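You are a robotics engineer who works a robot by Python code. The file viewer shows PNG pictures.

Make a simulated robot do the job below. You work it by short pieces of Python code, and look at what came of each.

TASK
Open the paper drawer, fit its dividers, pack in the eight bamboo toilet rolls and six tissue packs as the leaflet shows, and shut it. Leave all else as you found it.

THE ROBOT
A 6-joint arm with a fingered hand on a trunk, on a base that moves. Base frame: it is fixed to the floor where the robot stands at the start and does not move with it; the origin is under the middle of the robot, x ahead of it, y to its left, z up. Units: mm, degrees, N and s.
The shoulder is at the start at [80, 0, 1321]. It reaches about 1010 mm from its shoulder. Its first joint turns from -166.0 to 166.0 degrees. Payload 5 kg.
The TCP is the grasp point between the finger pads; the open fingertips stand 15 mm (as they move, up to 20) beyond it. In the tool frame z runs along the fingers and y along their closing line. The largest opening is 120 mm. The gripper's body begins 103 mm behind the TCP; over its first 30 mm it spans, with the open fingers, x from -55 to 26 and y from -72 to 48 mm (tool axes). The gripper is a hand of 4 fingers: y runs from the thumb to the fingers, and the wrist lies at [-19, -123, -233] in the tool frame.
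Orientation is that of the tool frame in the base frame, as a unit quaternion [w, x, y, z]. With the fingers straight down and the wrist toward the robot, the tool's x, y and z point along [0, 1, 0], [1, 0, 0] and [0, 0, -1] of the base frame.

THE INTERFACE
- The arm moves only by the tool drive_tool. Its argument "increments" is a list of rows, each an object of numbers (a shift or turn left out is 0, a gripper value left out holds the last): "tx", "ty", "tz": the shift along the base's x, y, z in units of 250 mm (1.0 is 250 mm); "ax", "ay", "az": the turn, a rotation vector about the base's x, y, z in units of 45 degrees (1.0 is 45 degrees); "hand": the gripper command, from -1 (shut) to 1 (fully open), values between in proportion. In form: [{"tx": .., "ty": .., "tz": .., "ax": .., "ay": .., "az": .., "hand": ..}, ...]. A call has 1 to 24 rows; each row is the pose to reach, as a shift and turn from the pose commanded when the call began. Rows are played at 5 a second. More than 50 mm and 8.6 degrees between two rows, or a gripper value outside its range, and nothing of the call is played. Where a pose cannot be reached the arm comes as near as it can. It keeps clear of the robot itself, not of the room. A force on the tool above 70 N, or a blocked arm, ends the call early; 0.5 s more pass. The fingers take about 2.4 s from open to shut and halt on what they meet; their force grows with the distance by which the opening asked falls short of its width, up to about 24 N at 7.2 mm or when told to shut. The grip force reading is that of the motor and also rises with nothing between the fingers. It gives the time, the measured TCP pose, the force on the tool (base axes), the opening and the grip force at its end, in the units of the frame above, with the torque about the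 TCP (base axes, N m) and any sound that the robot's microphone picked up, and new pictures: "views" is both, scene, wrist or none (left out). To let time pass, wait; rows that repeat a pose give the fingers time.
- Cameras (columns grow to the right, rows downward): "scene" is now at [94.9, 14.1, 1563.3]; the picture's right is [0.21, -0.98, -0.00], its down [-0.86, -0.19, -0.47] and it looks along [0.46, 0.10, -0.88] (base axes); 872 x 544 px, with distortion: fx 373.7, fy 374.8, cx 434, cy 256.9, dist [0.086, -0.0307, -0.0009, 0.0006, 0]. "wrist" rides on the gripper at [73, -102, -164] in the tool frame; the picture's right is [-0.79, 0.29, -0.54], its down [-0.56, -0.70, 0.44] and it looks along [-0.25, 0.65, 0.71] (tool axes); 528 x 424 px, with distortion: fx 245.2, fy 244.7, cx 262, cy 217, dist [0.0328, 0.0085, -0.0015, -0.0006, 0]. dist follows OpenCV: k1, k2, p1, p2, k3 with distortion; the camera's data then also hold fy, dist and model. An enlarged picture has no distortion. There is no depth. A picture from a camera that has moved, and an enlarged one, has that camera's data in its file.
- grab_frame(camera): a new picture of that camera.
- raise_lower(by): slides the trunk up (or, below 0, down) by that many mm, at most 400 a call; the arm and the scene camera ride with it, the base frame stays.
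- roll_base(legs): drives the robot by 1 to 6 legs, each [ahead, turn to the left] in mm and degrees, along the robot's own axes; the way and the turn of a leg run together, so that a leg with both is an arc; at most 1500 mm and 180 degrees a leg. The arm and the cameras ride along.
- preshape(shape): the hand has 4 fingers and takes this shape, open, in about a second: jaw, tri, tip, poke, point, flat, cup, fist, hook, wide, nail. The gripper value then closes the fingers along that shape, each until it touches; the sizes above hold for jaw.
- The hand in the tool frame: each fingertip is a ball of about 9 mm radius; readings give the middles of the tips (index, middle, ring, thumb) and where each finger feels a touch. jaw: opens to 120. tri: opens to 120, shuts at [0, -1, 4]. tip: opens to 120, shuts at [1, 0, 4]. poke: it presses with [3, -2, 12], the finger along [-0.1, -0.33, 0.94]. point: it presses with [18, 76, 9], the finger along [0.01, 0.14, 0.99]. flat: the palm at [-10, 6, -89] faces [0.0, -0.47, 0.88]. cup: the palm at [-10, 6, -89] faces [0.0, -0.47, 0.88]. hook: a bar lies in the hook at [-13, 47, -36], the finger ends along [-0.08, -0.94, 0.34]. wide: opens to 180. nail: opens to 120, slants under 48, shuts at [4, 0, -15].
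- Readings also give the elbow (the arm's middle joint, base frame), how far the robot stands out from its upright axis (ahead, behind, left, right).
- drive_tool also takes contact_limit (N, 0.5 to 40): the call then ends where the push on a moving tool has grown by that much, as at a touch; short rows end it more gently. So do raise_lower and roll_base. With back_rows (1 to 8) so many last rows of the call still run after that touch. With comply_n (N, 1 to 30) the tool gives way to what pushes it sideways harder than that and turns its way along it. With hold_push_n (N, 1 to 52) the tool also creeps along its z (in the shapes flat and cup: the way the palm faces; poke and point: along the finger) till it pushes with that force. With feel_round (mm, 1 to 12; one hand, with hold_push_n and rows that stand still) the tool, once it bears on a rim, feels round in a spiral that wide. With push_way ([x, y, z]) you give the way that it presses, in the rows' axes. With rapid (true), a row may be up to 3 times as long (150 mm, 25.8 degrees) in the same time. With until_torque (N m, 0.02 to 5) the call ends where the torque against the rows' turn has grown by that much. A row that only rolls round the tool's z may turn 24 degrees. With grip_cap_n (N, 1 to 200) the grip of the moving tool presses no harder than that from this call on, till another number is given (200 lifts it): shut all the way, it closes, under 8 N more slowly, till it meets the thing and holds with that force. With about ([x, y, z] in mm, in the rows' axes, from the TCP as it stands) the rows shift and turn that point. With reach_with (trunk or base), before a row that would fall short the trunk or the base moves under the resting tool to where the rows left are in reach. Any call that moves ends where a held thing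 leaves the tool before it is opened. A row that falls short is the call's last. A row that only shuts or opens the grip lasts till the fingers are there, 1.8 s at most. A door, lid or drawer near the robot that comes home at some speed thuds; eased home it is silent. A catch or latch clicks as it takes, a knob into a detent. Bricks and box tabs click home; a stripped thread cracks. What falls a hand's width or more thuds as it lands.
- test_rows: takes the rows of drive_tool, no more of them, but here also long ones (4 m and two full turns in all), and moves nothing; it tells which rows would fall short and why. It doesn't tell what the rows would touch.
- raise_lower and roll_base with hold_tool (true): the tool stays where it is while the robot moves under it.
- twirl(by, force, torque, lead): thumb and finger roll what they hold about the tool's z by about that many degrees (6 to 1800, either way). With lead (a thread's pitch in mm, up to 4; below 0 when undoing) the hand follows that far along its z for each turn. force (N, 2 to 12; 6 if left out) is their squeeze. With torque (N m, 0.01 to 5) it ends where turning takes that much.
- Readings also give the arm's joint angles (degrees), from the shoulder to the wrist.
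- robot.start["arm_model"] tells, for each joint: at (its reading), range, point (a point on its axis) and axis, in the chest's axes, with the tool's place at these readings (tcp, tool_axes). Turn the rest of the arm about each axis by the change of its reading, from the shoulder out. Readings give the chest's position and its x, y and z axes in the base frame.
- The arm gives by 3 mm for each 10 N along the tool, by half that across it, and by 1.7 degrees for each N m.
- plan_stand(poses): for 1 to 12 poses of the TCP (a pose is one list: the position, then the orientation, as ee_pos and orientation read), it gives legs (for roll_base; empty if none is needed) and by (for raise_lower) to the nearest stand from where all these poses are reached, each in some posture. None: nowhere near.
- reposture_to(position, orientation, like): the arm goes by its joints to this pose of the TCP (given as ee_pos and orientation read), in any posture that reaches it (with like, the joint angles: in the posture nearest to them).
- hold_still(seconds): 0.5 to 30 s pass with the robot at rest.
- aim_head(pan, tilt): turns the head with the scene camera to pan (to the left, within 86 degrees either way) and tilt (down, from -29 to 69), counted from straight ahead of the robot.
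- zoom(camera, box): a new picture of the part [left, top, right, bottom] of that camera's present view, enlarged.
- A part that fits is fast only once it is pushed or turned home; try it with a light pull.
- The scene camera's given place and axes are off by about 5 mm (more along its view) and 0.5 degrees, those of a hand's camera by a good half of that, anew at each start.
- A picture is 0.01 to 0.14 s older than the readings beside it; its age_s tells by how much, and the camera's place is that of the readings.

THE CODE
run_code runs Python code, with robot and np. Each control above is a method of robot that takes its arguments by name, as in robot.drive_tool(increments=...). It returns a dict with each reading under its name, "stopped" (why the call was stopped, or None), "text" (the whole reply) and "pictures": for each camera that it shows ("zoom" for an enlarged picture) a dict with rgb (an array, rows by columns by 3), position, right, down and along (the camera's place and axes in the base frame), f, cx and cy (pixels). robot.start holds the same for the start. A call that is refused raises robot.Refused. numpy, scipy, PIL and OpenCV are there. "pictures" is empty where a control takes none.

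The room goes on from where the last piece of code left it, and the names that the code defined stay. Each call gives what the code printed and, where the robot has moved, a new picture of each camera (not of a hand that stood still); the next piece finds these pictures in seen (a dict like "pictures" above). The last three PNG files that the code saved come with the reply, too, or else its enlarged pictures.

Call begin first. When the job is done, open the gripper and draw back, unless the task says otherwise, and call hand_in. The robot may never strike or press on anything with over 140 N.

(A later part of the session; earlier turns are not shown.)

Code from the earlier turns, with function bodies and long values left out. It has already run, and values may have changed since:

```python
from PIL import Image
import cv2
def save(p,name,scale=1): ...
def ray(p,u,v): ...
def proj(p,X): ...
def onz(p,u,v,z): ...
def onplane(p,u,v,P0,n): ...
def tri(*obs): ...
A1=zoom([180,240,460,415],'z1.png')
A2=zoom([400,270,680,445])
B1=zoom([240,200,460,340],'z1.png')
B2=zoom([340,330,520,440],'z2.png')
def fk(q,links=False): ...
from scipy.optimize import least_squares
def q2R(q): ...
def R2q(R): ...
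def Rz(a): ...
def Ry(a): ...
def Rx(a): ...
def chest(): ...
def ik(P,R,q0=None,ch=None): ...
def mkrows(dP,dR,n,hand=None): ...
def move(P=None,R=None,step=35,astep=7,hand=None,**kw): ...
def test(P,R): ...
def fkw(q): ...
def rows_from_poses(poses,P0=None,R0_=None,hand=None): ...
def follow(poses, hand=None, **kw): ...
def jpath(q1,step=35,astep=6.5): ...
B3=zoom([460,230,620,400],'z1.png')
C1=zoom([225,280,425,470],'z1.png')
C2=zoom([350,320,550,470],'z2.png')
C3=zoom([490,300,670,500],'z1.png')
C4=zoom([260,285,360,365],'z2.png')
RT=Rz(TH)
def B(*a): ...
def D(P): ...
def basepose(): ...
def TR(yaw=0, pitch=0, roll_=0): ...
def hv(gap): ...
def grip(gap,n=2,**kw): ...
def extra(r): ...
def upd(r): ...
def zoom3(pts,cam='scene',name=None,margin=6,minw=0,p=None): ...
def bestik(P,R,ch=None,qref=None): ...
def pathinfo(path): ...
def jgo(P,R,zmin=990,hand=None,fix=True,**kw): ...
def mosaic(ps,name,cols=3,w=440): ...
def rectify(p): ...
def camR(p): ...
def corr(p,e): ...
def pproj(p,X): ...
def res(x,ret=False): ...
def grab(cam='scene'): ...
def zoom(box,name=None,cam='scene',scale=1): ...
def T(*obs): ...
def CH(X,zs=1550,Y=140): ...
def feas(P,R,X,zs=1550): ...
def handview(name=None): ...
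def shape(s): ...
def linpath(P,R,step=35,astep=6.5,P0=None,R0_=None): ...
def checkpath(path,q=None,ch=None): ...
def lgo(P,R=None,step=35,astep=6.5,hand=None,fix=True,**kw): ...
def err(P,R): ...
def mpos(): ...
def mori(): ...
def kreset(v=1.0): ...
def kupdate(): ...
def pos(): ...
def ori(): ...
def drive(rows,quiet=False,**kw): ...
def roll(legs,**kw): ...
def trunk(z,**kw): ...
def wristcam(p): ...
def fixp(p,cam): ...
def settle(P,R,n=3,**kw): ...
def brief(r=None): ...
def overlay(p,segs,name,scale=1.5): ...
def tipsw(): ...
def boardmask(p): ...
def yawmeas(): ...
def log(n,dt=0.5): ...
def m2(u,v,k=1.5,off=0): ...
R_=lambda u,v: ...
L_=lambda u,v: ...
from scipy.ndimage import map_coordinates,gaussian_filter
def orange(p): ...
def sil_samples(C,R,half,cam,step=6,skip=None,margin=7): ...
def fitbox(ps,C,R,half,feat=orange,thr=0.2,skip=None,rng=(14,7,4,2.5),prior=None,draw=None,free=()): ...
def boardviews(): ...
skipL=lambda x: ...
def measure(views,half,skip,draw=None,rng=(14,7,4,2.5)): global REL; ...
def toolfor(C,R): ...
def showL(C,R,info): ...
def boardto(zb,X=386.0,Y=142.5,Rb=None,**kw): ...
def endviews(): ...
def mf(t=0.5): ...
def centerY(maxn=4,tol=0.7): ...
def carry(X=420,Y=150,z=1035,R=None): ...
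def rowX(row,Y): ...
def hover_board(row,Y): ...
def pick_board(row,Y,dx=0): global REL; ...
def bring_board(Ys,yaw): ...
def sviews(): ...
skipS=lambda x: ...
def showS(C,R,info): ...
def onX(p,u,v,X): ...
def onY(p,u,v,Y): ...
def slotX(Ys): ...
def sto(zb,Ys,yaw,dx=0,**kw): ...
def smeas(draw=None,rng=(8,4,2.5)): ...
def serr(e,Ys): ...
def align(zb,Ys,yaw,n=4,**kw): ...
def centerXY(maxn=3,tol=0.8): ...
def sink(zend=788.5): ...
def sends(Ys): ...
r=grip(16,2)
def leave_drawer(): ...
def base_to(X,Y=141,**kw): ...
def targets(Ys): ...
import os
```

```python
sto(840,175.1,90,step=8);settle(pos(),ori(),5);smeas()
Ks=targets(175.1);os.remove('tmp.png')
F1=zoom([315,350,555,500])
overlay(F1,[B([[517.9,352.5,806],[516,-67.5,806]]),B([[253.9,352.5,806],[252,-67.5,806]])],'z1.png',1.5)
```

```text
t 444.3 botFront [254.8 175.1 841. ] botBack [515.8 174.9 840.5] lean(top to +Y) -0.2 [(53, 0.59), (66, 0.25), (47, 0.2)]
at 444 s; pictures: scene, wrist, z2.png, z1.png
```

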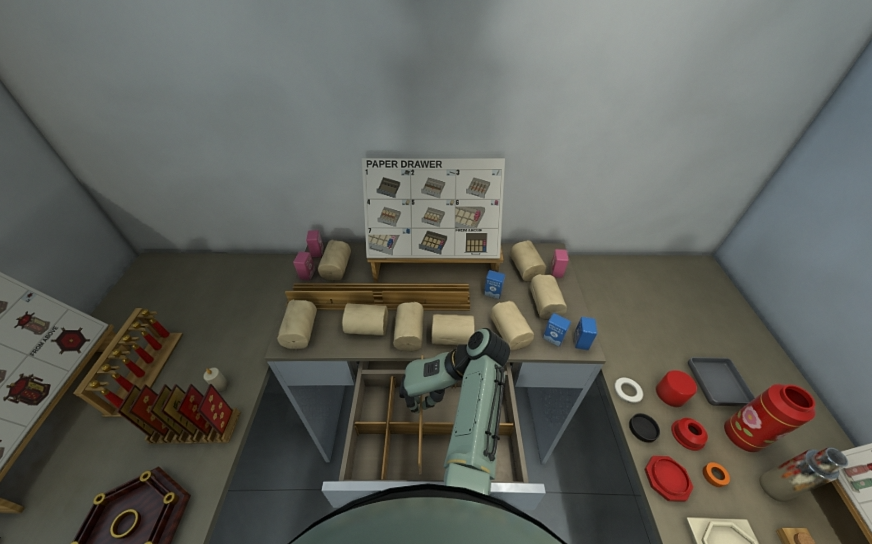

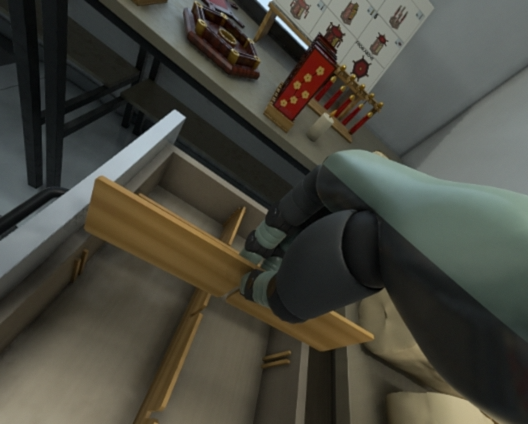

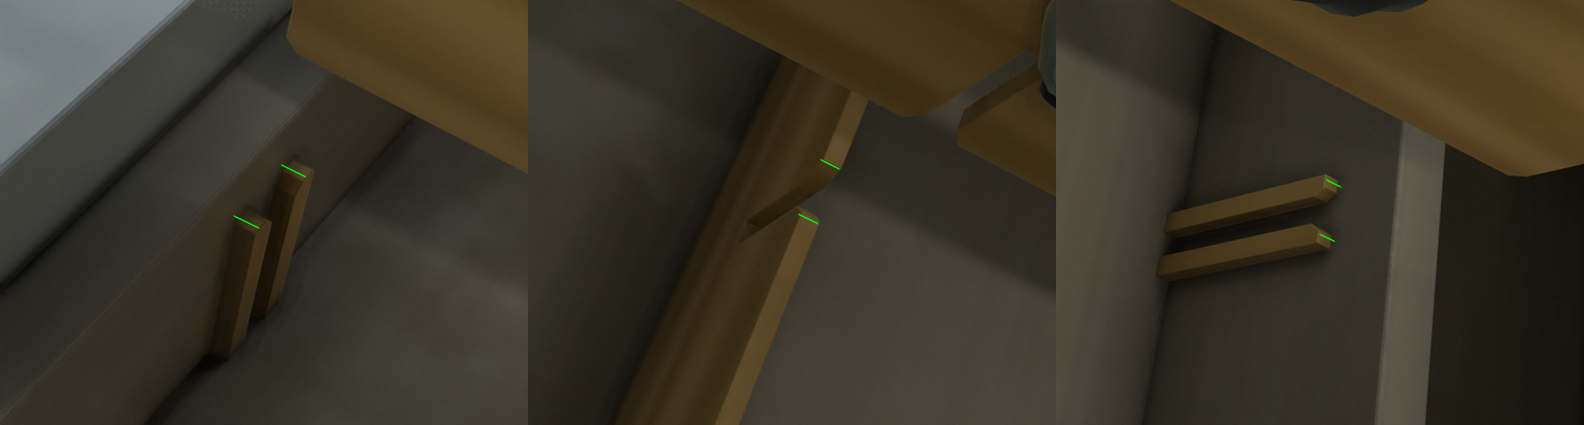

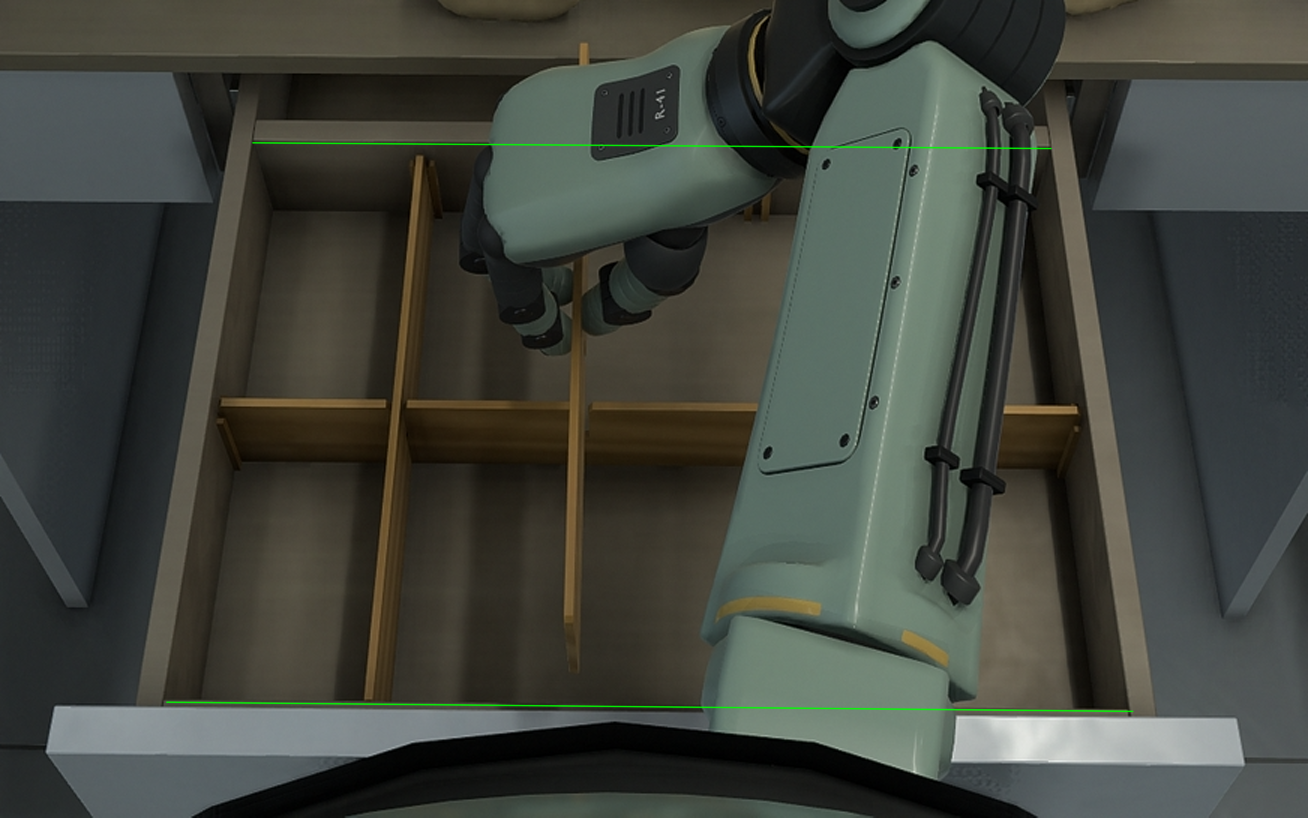

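```python
def sink(zend=814.5):
    for i in range(7):
        d=min(13,pos()[2]-zend)
        r=move(pos()+[0,0,-d],ori(),step=2.5,contact_limit=3.5)
        f=centerXY()
        if f[2]>1.2 or pos()[2]<zend+1.5: break
    return f
def insert_short(Ys,yaw):
    sto(820,Ys,yaw,step=6);smeas()
    ok=align(811,Ys,yaw)
    if not ok: raise Exception('not aligned')
    r=sto(791,Ys,yaw,contact_limit=3);e=smeas()
    if serr(e,Ys)[0]>1.8 or r['stopped']:
        sto(791,Ys,yaw,contact_limit=3);e=smeas()
        if serr(e,Ys)[0]>1.8 or max(e[0][2],e[1][2])>797: raise Exception('off at guides')
    f=sink()
    if pos()[2]>817: sends(Ys);raise Exception('stuck')
    e=smeas()
    if abs(e[0][2]-e[1][2])>14: sends(Ys);raise Exception('tilted')
    r=grip(16,2)
    move(pos()+[0,0,40],ori(),step=10)
    upd(robot.hold_still(seconds=0.5));sends(Ys)
insert_short(175.2,90)
```

```text
t 446.0 botFront [254.5 177.1 817.5] botBack [515.5 173.9 821.3] lean(top to +Y) -0.0 [(50, 0.37), (55, 0.22), (46, 0.2)]
t 447.5 botFront [254.7 175.5 811.6] botBack [515.7 174.8 810.5] lean(top to +Y) -0.1 [(45, 0.45), (55, 0.22), (46, 0.2)]
t 449.7 botFront [255.3 176.3 794.6] botBack [516.2 173.5 791. ] lean(top to +Y) -0.9 [(53, 0.31), (57, 0.13), (46, 0.21)]
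   f [ 0.3 -0.2 -0.3] cmd [385.2 175.9 842.5]
   f [-0.   0.1 -0.6] cmd [385.1 175.9 829.6]
   f [-0.1  0.2 -0.4] cmd [385.3 175.8 816.5]
   f [-0.2  0.1 -0.6] cmd [385.2 175.7 814.6]
t 457.6 botFront [254.8 176.3 752.4] botBack [515.8 173.7 751.4] lean(top to +Y) -1.1 [(55, 0.47), (57, 0.16), (36, 0.14)]
at 461 s; pictures: scene, wrist, z2.png
```

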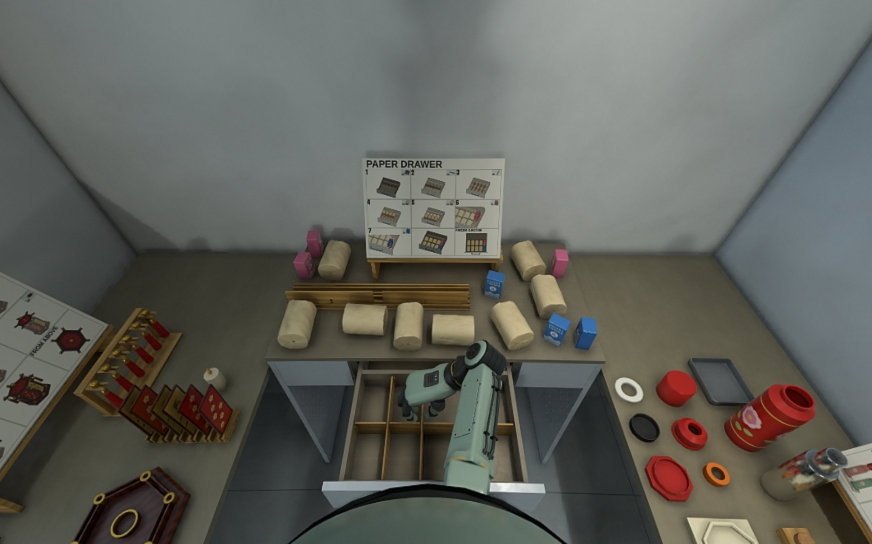

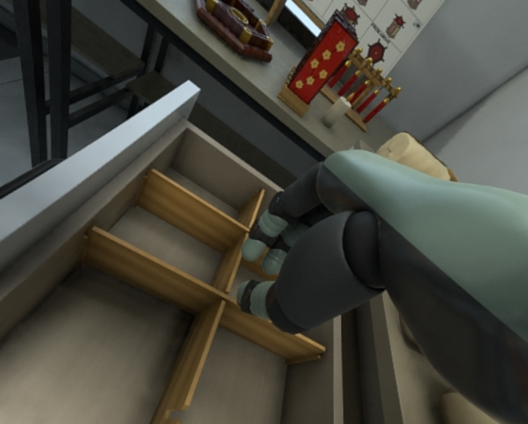

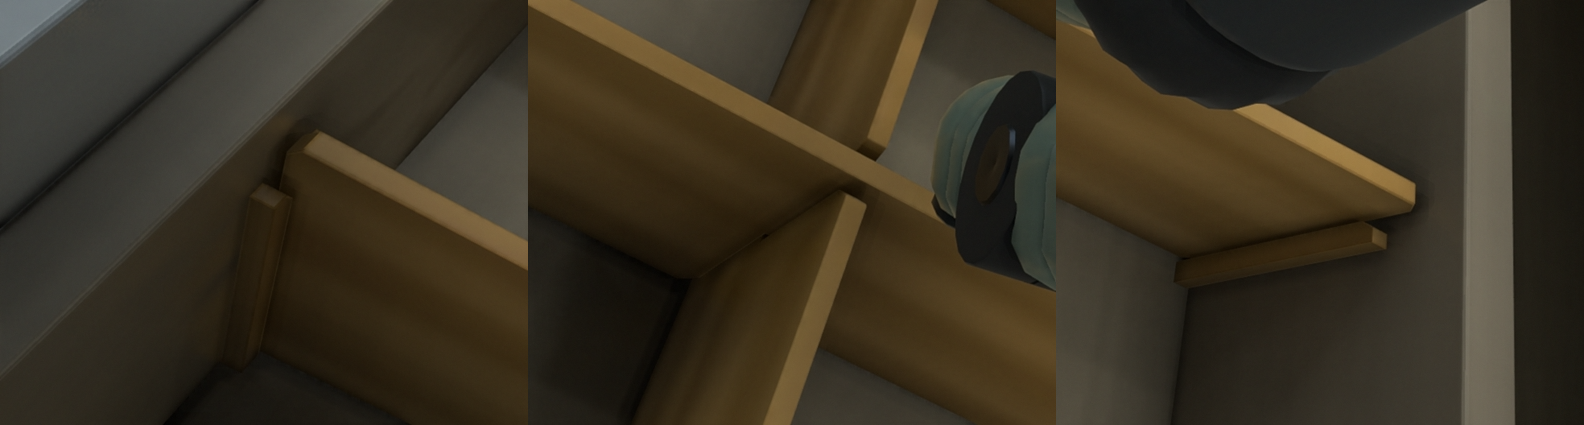

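```python
print('roll3 far end',D(onz(C2,307,297,935)),D(onz(C2,349,315,915)))
leave_drawer();base_to(50)
hover_board(1,460.5)
pick_board(1,460.5)
bring_board(85.1,-90)
smeas(rng=(14,7,4,2.5))
sto(840,85.1,-90,step=8);settle(pos(),ori(),5);smeas('z3.png')
Ks=targets(85.1);os.remove('tmp.png')
```

```text
roll3 far end [674.3 203.2 935. ] [672.2 176.4 915. ]
desk frame (array([ 56.6, 140.6]), 0.5)
t 472.5 cmd [712.7 460.6 985. ] meas [713.6 460.8 985.2] F [ 0.4 -0.4  0. ] T [0.01, -0.01, 0.02] gap 14.9 gf 0.0 q [-34, 22, 0, 78, -25, -66, 38]
t 476.1 cmd [715.4 460.5 930.6] meas [715.1 460.7 931.3] F [-0.2  0.2  0.3] T [-0.02, 0.01, 0.03] gap 14.9 gf 0.0 q [-34, 23, 0, 68, -27, -58, 43]
t 477.8 cmd [715.4 460.5 930.6] meas [716.  460.1 930.4] F [-0.7 -0.3 -0.1] T [-0.04, -0.01, 0.03] gap 2.9 gf 14.0 q [-34, 23, 0, 68, -27, -58, 43]
[[10.8, 8.2, 3.6], [-10.8, 8.5, 4.0], [-33.1, -8.5, -73.5], [0.5, -9.8, 2.9]] [[10.9, 2.4, 4.1], [-10.8, 1.6, 3.2], None, [0.7, -2.0, 3.4]]
t 479.8 cmd [715.4 460.6 954.9] meas [715.2 461.1 956.2] F [-0.1 -1.  -0.6] T [0.0, 0.0, -0.04] gap 3.1 gf 14.3 q [-34, 22, 0, 73, -26, -62, 40]
desk frame (array([-132.7,  139.4]), 0.0)
t 487.2 cmd [ 381.7  149.4 1034.8] meas [ 381.7  149.4 1034.8] F [-0.3  0.2 -0.5] T [-0.01, 0.01, -0.03] gap 3.1 gf 14.1 q [2, -10, 0, 126, 1, -74, -1]
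t 491.9 cmd [385.7  85.4 925.2] meas [385.3  85.9 925.5] F [ 0.4 -0.   0.7] T [0.01, 0.02, -0.03] gap 2.6 gf 14.2 q [-12, 7, 0, 90, -42, -102, 95]
t 492.4 botFront [256.1  88.1 860.4] botBack [517.   82.1 860.5] lean(top to +Y) 0.3 [(68, 0.5), (69, 0.18), (29, 0.16)]
t 498.1 botFront [255.1  85.7 839.6] botBack [516.1  83.6 840.8] lean(top to +Y) 0.3 [(45, 0.76), (68, 0.16), (31, 0.14)]
at 498 s; pictures: scene, wrist, z1.png, z3.png, z2.png
```

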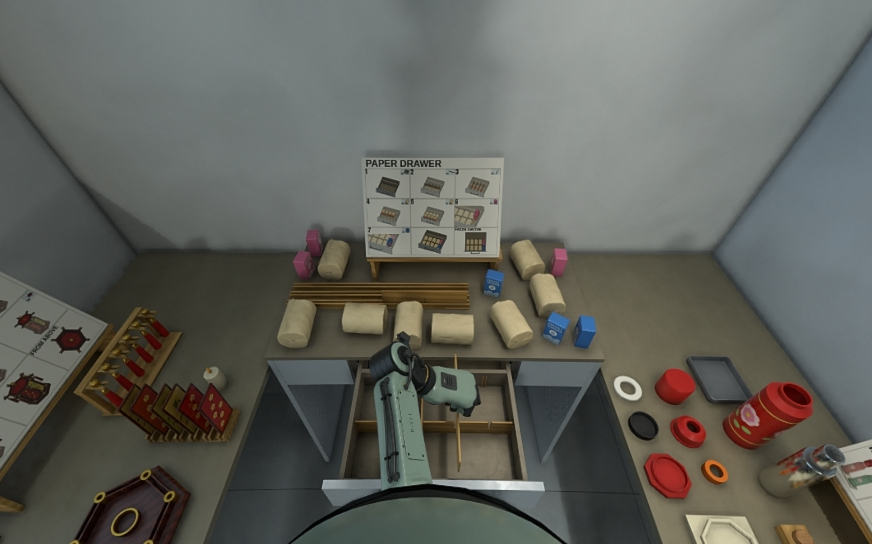

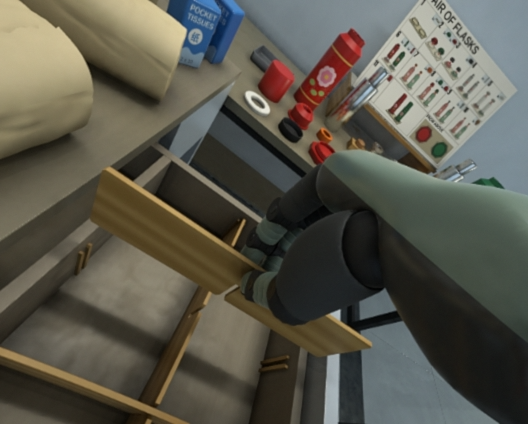

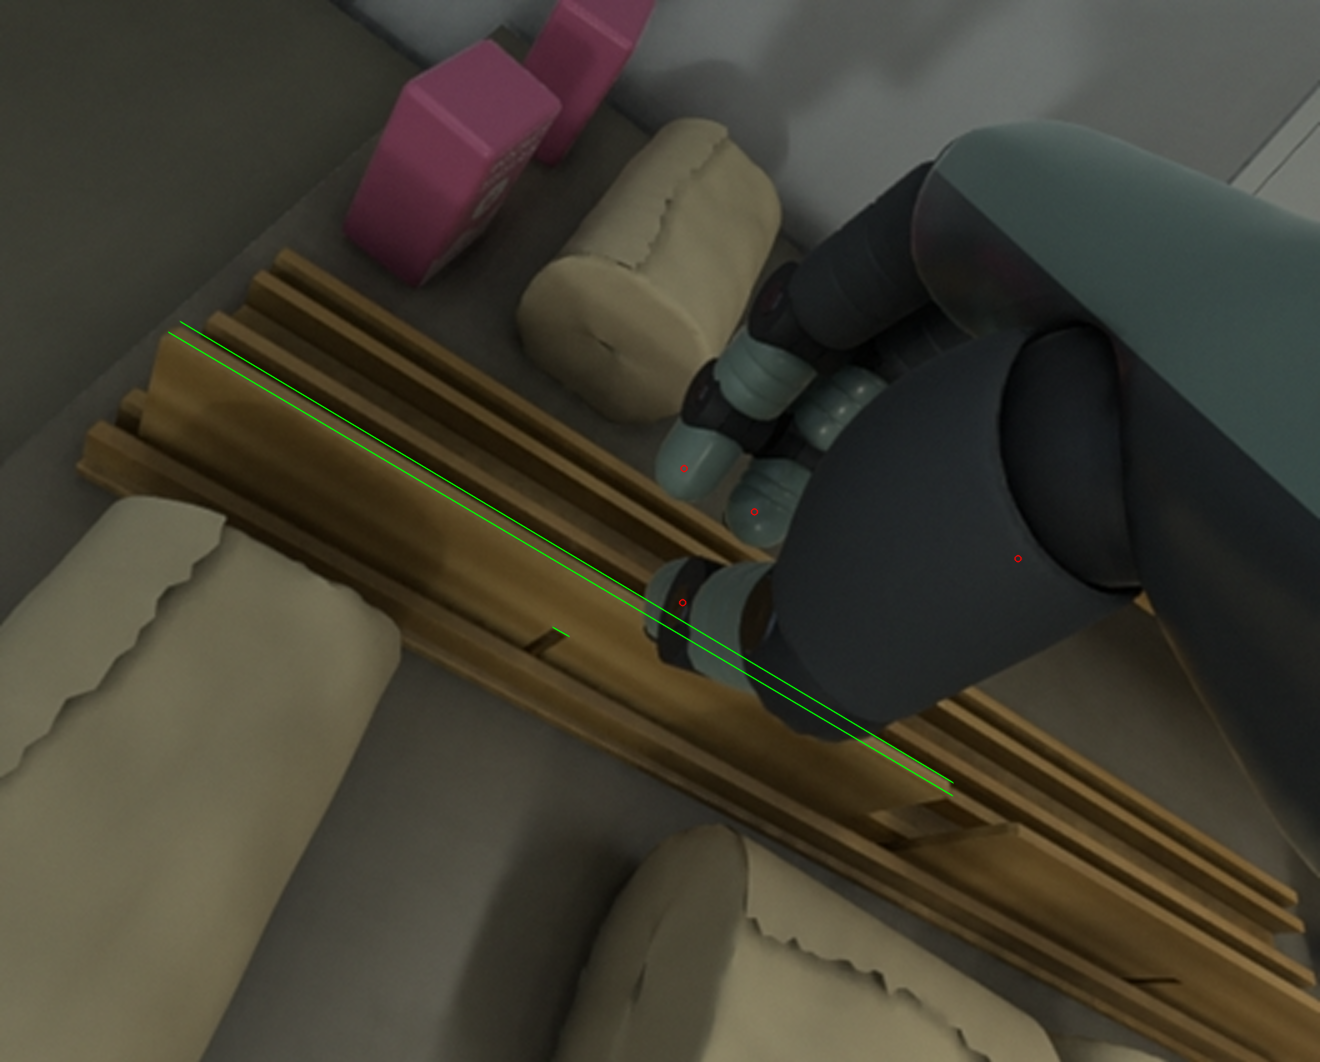

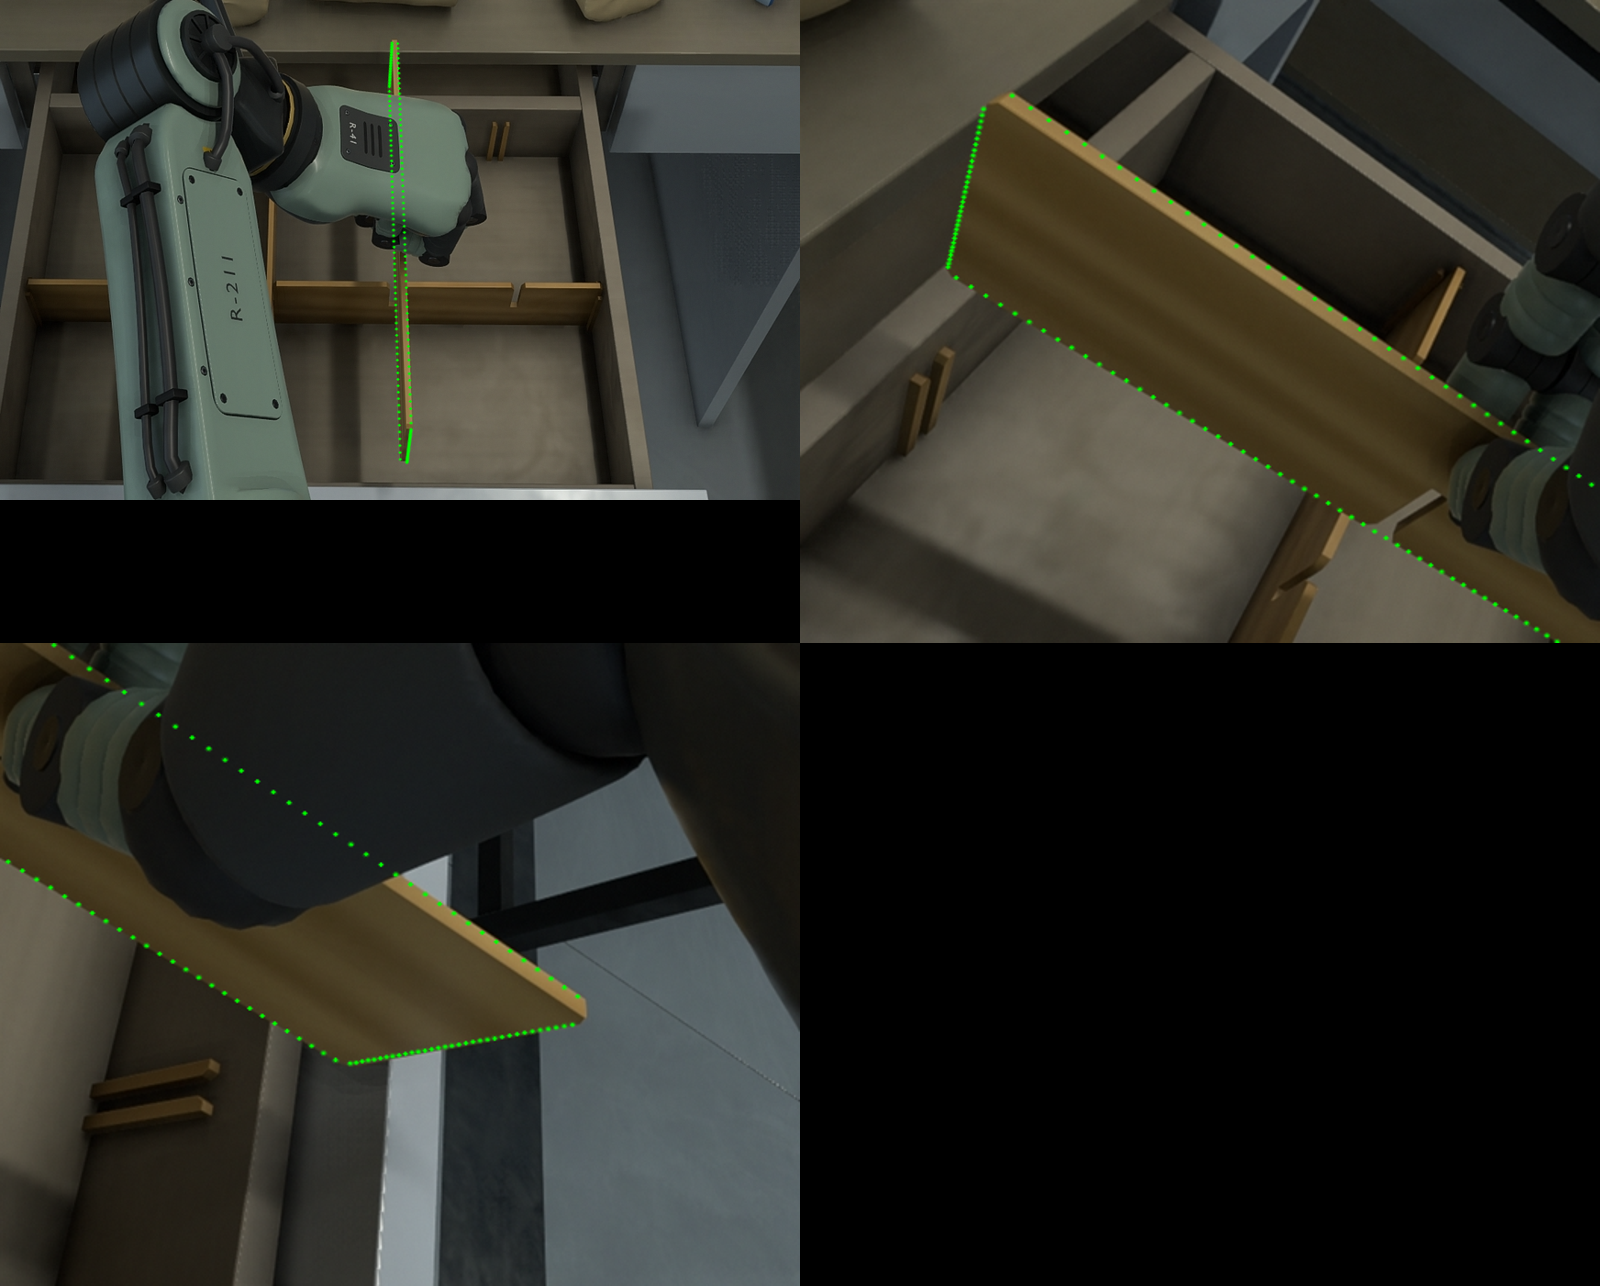

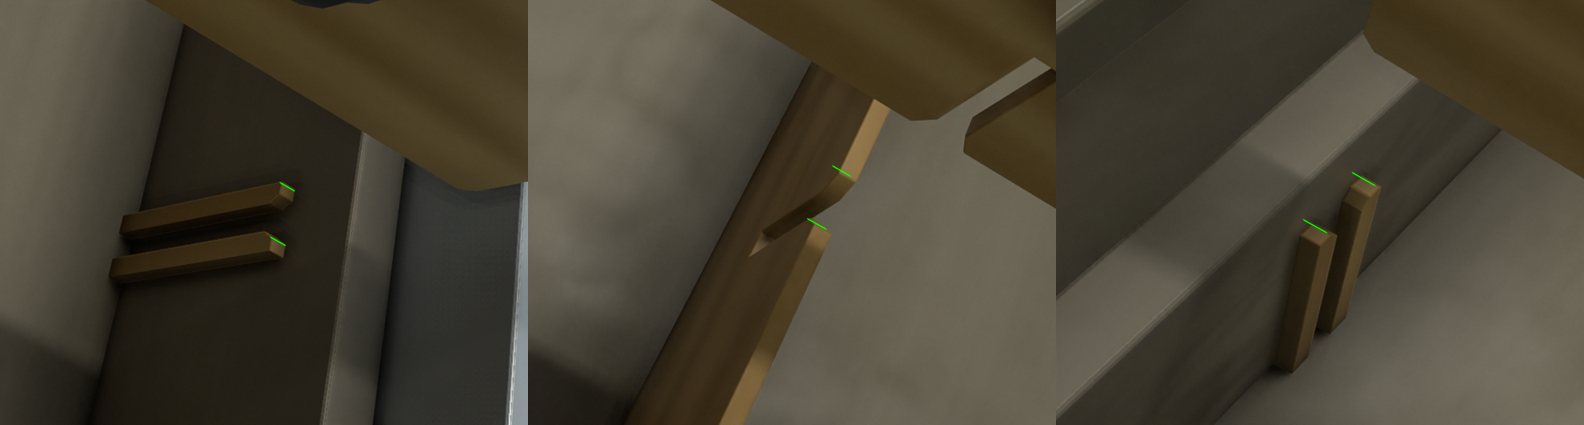

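```python
XM=385.4
insert_short(85.7,-90)
```

```text
t 499.7 botFront [253.2  86.3 820.2] botBack [514.2  87.  822.9] lean(top to +Y) 0.5 [(51, 0.61), (67, 0.08), (31, 0.21)]
t 501.4 botFront [254.   86.7 811.7] botBack [515.   84.8 810.6] lean(top to +Y) 0.0 [(51, 0.57), (68, 0.11), (33, 0.22)]
t 503.7 botFront [253.6  86.8 791.2] botBack [514.6  82.4 788. ] lean(top to +Y) 0.4 [(51, 0.62), (68, 0.12), (37, 0.2)]
t 504.9 botFront [254.2  86.4 791.3] botBack [515.1  84.6 790.3] lean(top to +Y) -0.2 [(46, 0.91), (67, 0.13), (35, 0.12)]
   f [-0.  -0.2 -0.3] cmd [384.4  84.7 842.3]
   f [-0.2  0.2 -0.7] cmd [384.5  84.9 829.3]
   f [-0.2 -0.3 -0.6] cmd [384.4  84.8 816.3]
   f [-0.   0.  -0.3] cmd [384.2  84.8 814.2]
t 512.9 botFront [254.6  87.  751. ] botBack [515.5  81.2 746.3] lean(top to +Y) 0.7 [(59, 0.5), (58, 0.22), (35, 0.14)]
at 516 s; pictures: scene, wrist, z2.png
```

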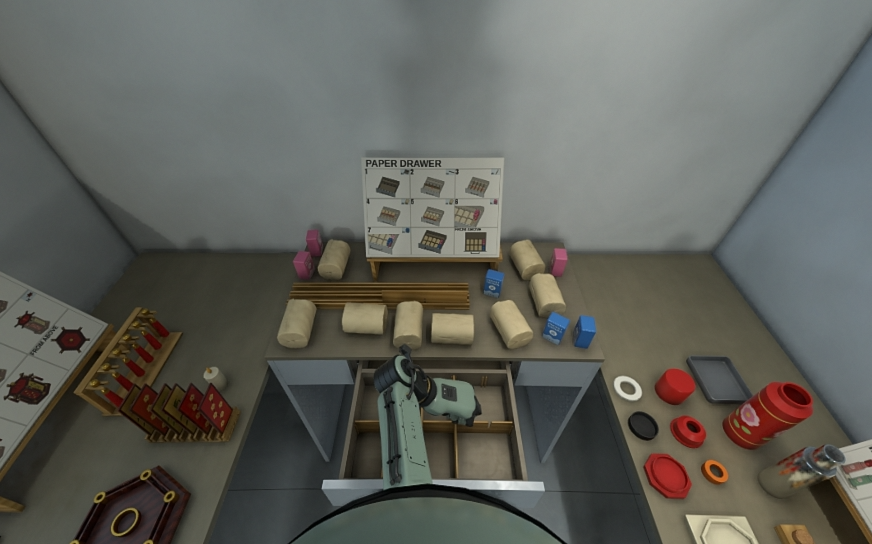

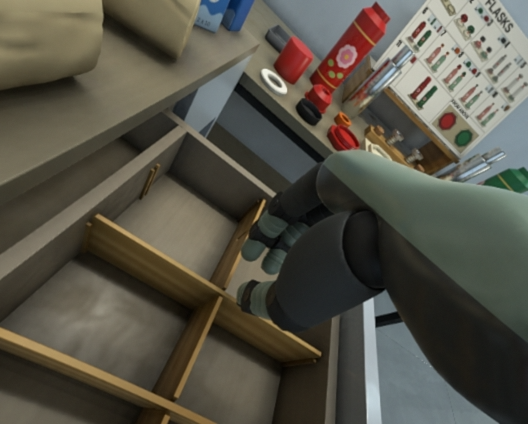

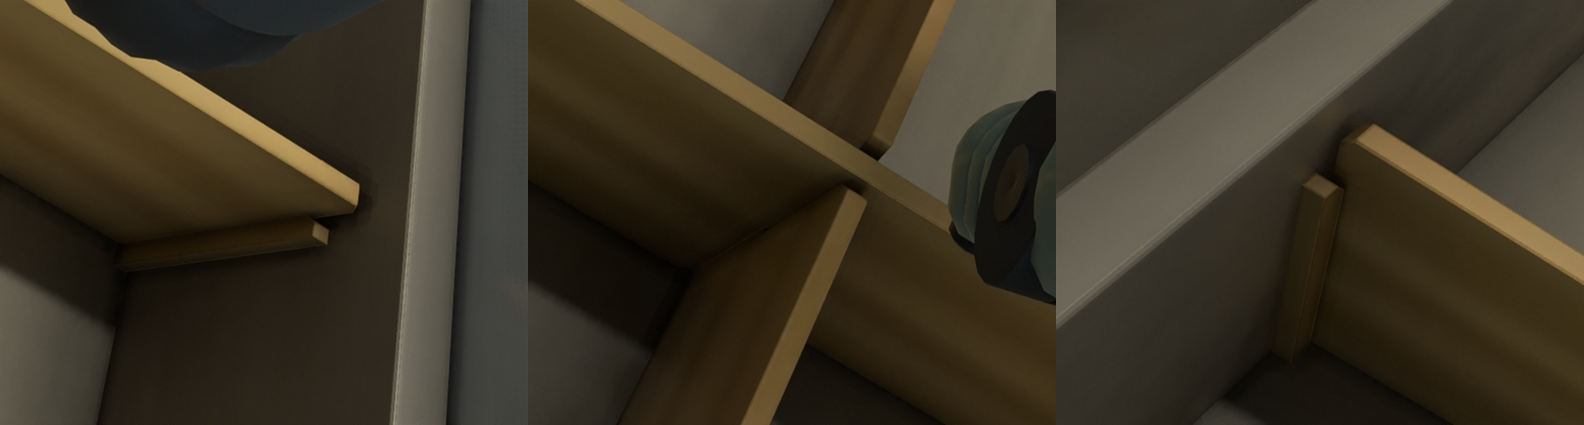

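```python
leave_drawer();base_to(50)
hover_board(1,171.5)
pick_board(1,171.5)
bring_board(-4.5,-90)
smeas(rng=(14,7,4,2.5))
sto(840,-4.5,-90,step=8);settle(pos(),ori(),5);smeas()
Ks=targets(-4.5);os.remove('tmp.png');os.remove('z1.png')
```

```text
desk frame (array([ 50.5, 141.5]), 0.1999999999999993)
  [kf jump] [ 3.8 -0.9 -2.3] [-0.2 -0.   0.1]
t 527.3 cmd [710.7 171.8 984.9] meas [710.2 172.7 984.4] F [-0.   0.7  0.3] T [0.0, 0.0, 0.01] gap 11.9 gf 0.0 q [-2, 9, 0, 97, -2, -64, 2]
t 531.0 cmd [713.9 171.7 930.7] meas [713.9 172.6 931.6] F [-0.8  0.7 -0.3] T [-0.0, 0.03, 0.0] gap 11.9 gf 0.0 q [-1, 9, 0, 88, -1, -55, 2]
t 532.5 cmd [713.9 171.7 930.7] meas [713.9 172.6 931.3] F [ 0.6 -0.3  0.2] T [0.02, 0.02, -0.01] gap 0.0 gf 14.2 q [-1, 9, 0, 88, -1, -54, 2]
[[12.3, 8.7, 5.5], [-11.9, 8.7, 5.2], [-32.6, -7.8, -73.6], [-0.4, -9.4, 2.9]] [[12.7, 2.3, 3.4], [-10.8, 2.6, 3.8], None, [0.1, -1.4, 4.0]]
t 534.5 cmd [713.7 171.8 954.6] meas [712.9 172.5 954.2] F [ 0.1 -0.6 -1.6] T [-0.01, -0.01, -0.02] gap 0.6 gf 14.2 q [-1, 9, 0, 92, -1, -58, 2]
desk frame (array([-134. ,  140.1]), -0.20000000000000107)
t 540.3 cmd [ 386.6  149.2 1036.7] meas [ 386.6  149.2 1036.7] F [-0.2 -0.2 -0.6] T [0.01, -0.02, 0.0] gap 0.6 gf 14.0 q [2, -8, 0, 125, 1, -75, -2]
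t 544.9 cmd [387.   -4.2 924.4] meas [388.6  -3.6 923.5] F [ 0.4 -0.3 -0.3] T [-0.0, 0.01, -0.01] gap 0.2 gf 14.0 q [0, 6, 0, 90, -42, -94, 86]
t 545.4 botFront [254.5 -11.3 862.3] botBack [515.1   3.4 861.9] lean(top to +Y) 0.6 [(47, 0.47), (68, 0.21), (35, 0.27)]
t 552.6 botFront [254.2  -1.7 838. ] botBack [515.1  -8.5 840.7] lean(top to +Y) 0.0 [(45, 1.16), (68, 0.1), (33, 0.22)]
at 553 s; pictures: scene, wrist, z2.png
```

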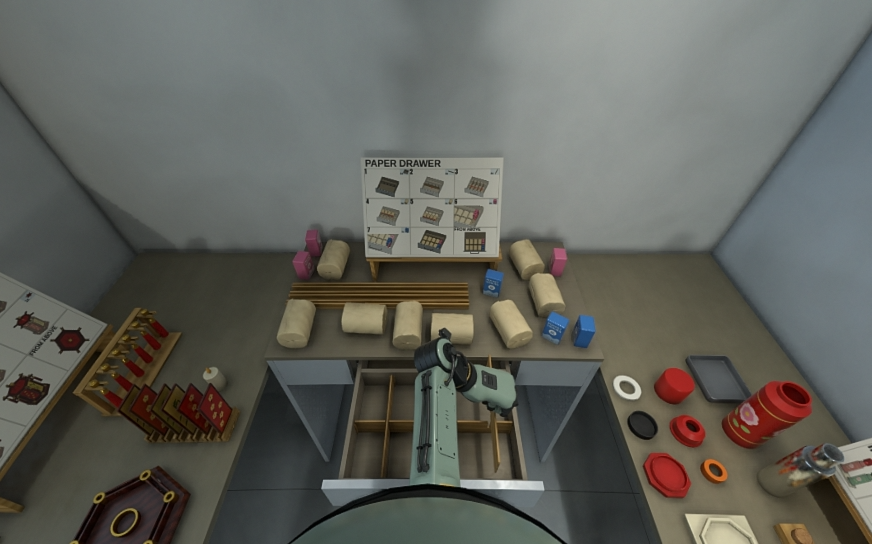

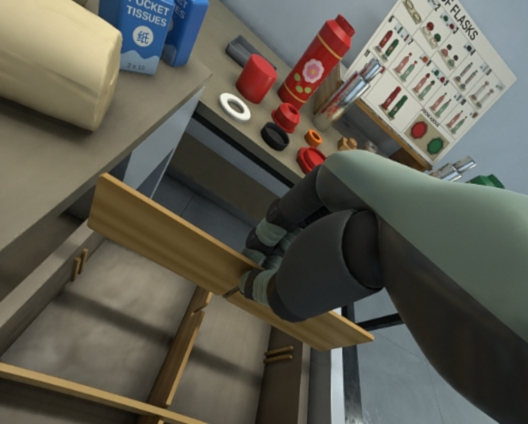

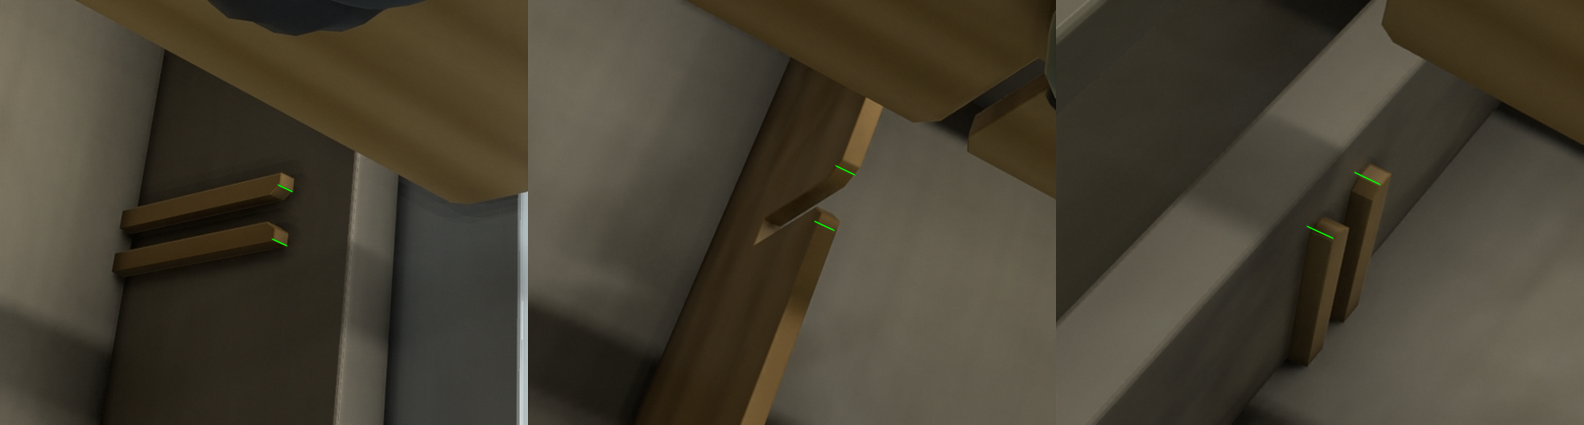

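```python
insert_short(-5.4,-90)
```

```text
t 554.3 botFront [253.4  -3.5 822. ] botBack [514.4  -5.7 821. ] lean(top to +Y) 0.4 [(38, 0.34), (68, 0.07), (31, 0.24)]
t 556.0 botFront [253.5  -4.5 811.1] botBack [514.5  -5.9 810.7] lean(top to +Y) -0.1 [(42, 0.29), (68, 0.17), (31, 0.22)]
t 558.3 botFront [254.7  -5.4 789.8] botBack [515.7  -6.  790.1] lean(top to +Y) -0.7 [(50, 0.46), (68, 0.32), (37, 0.33)]
   f [ 0.4 -0.2 -0. ] cmd [386.4  -6.8 839.1]
   f [-0.1  0.2 -0.3] cmd [386.2  -6.9 826.1]
   f [-0.4  0.6 -0.4] cmd [386.2  -6.7 814.3]
t 564.9 botFront [254.5  -3.4 754.4] botBack [515.5  -6.6 750.5] lean(top to +Y) -1.5 [(48, 0.25), (59, 0.22), (35, 0.17)]
at 568 s; pictures: scene, wrist, z2.png
```

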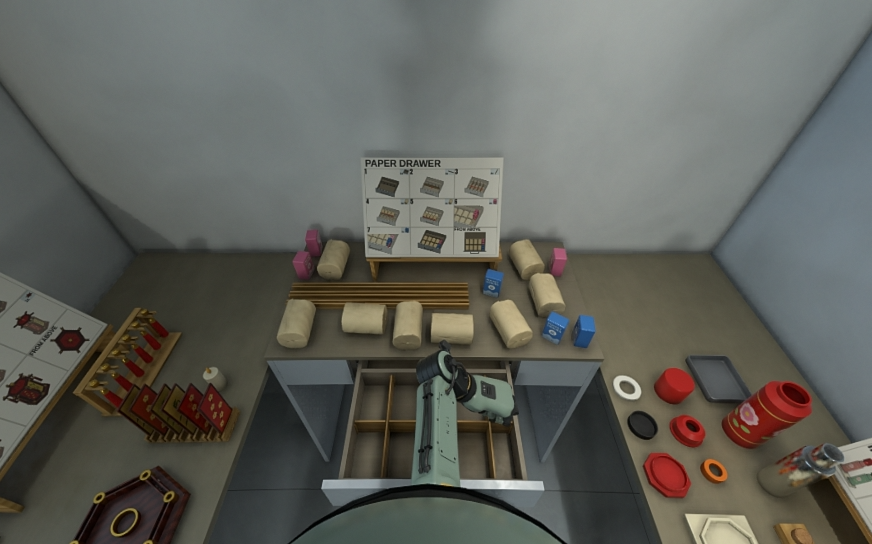

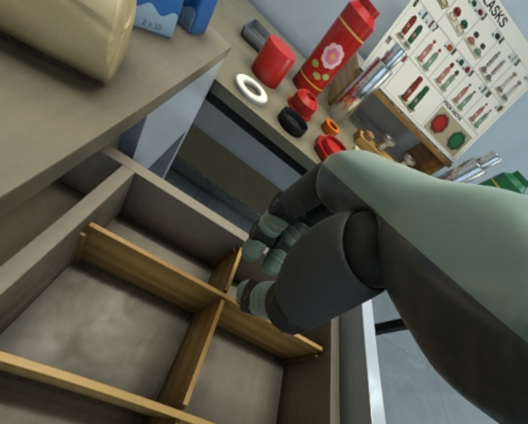

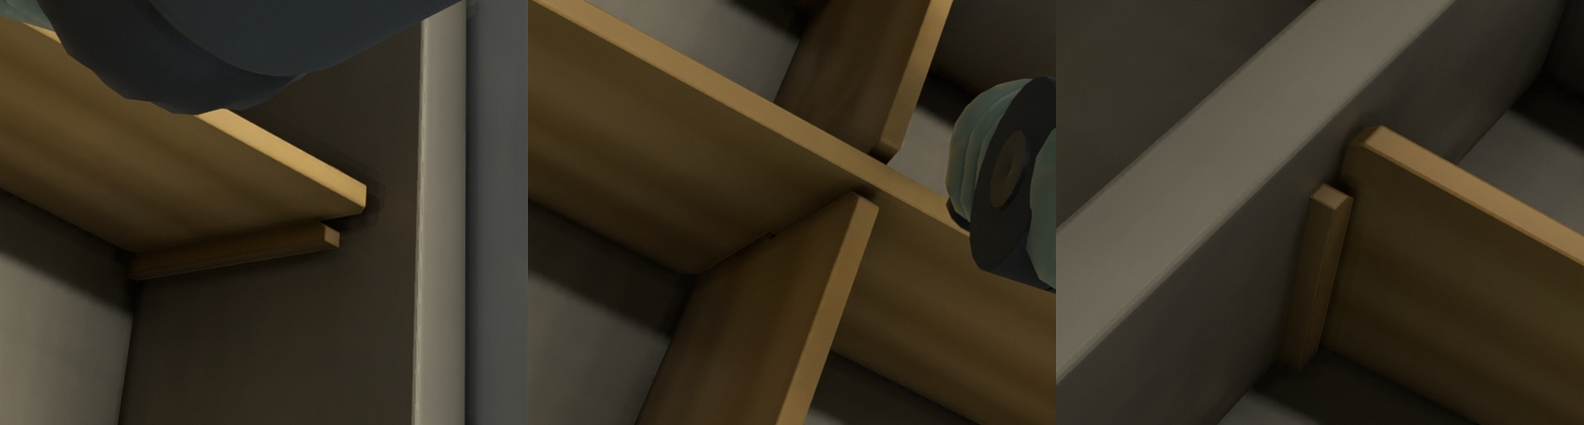

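```python
leave_drawer()
def cyl_samples(C,ax,r,hl,cam,n=14):
    out=[];v=cam-C;vp=v-ax*(v@ax);dist=np.linalg.norm(vp);e1=vp/dist;e2=np.cross(ax,e1);c=r/dist;s=np.sqrt(1-c*c)
    for sg in(-1,1):
        nn=e1*c+sg*e2*s
        for t in np.linspace(-hl+8,hl-8,n): out.append((C+ax*t+nn*r,nn,ax))
    for end in(-1,1):
        vis=(v@ax)*end>hl
        for a in np.linspace(-np.arccos(c)+.15,np.arccos(c)-.15,n) if not vis else np.linspace(np.arccos(c)+.15,2*np.pi-np.arccos(c)-.15,n):
            nn=e1*np.cos(a)+e2*np.sin(a);tg=np.cross(ax,nn)
            out.append((C+ax*end*hl+nn*r,(ax*end if not vis else nn),tg))
    return out
def bright(p):
    a=np.asarray(p['rgb']).astype(float);return gaussian_filter(np.log(a[...,0]+8)*2-np.log(a[...,2]+8),1.2)
def rollpar(x):
    return B(x[0],x[1],x[5]),B(np.cos(np.radians(x[2])),np.sin(np.radians(x[2])),0),x[3],x[4]/2
def fitroll(ps,x0,rng=(12,7,4,3),prior=(0.01,0.01,0.01,0.3,0.3,0.3)):
    x=np.array(x0,float);Fs=[bright(p) for p in ps];x00=x.copy()
    for rg in rng:
        obs=[]
        for pi,(p,F) in enumerate(zip(ps,Fs)):
            sm=cyl_samples(*rollpar(x),p['position']);X=np.array([s[0] for s in sm])
            uv=proj(p,X);t=proj(p,X+np.array([s[2] for s in sm]))-uv;t/=np.linalg.norm(t,axis=1)[:,None];n=np.stack([-t[:,1],t[:,0]],1)
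            n*=np.sign(((uv-proj(p,rollpar(x)[0]))*n).sum(1))[:,None];mm=np.linalg.norm(X-p['position'],axis=1)/p['f'];H,Wd=F.shape
            for i in range(len(X)):
                if not(5<uv[i,0]<Wd-6 and 5<uv[i,1]<H-6) or X[i][2]<x[5]-0.75*x[3]: continue
                ss=np.arange(-rg/mm[i],rg/mm[i],0.5);pts=uv[i]+ss[:,None]*n[i]
                f=map_coordinates(F,[pts[:,1],pts[:,0]],order=1,mode='nearest');g=-np.gradient(f)*2
                j=np.argmax(g)
                if g[j]>0.03 and 0<j<len(g)-1: obs.append((pi,i,pts[j],n[i],mm[i]))
        def rs(y):
            r=[]
            for pi,p in enumerate(ps):
                o=[o for o in obs if o[0]==pi]
                if not o: continue
                sm=cyl_samples(*rollpar(y),p['position']);uv=np.atleast_2d(proj(p,np.array([sm[k[1]][0] for k in o])))
                r+=list(((uv-np.array([k[2] for k in o]))*np.array([k[3] for k in o])).sum(1)*np.array([k[4] for k in o]))
            return np.r_[r,(y-x00)*prior]
        s=least_squares(rs,x,loss='soft_l1',f_scale=1.0,max_nfev=12);x=s.x
    return x,len(obs),float(np.median(np.abs(s.fun)))
def drawrolls(p,xs,scale=1):
    im=np.ascontiguousarray(np.asarray(p['rgb']).astype(np.uint8)).copy()
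    for x in xs:
        for u in proj(p,np.array([s[0] for s in cyl_samples(*rollpar(x),p['position'],20)])):
            if np.abs(u).max()<3000: cv2.circle(im,tuple(np.round(u*16).astype(int).tolist()),18,(0,255,0),-1,cv2.LINE_AA,4)
    return im
init={'a':(A1,195,380,-3,[A1,B1,C1]),'b':(C1,517,408,88,[A1,B1,C1]),'c':(C1,673,440,0,[A1,B1,C1,C2]),'d':(C2,486,440,88,[A2,C2,C3,B2]),'e':(C3,325,372,15,[A2,B3,C3,C2]),'f':(C3,446,255,5,[A2,B3,C3]),'g':(C3,375,107,12,[A2,B3,C3]),'h':(C4,515,315,-8,[A1,B1,C1,C4])}
ROLL={}
for k,(p,u,v,yaw,ps) in init.items():
    c=D(onz(p,u,v,898));x,n,e=fitroll(ps,[c[0],c[1],yaw,38,120,898]);ROLL[k]=x;print(k,x,n,round(e,2))
mosaic([drawrolls(p,ROLL.values()) for p in (B1,C2,C3,A1)],'z1.png',2,800)
```

```text
a [623.9 538.8   2.1  42.5 111.4 901.5] 130 0.51
b [640.  345.1  85.7  42.1 112.7 899.5] 137 0.69
c [615.4 217.3  -0.8  40.  115.6 898.7] 178 0.47
d [604.9  89.7  86.9  41.3 116.6 898.1] 178 0.53
e [621.6 -80.9  18.8  41.  113.9 898.6] 184 0.48
f [ 727.8 -207.1    3.7   41.1  112.2  897.7] 137 0.57
g [ 882.7 -172.3   12.3   42.1  108.9  900.8] 133 0.47
h [883.5 482.4  -3.5  42.2 109.8 903.2] 186 0.45
at 573 s; pictures: scene, wrist, z1.png
```

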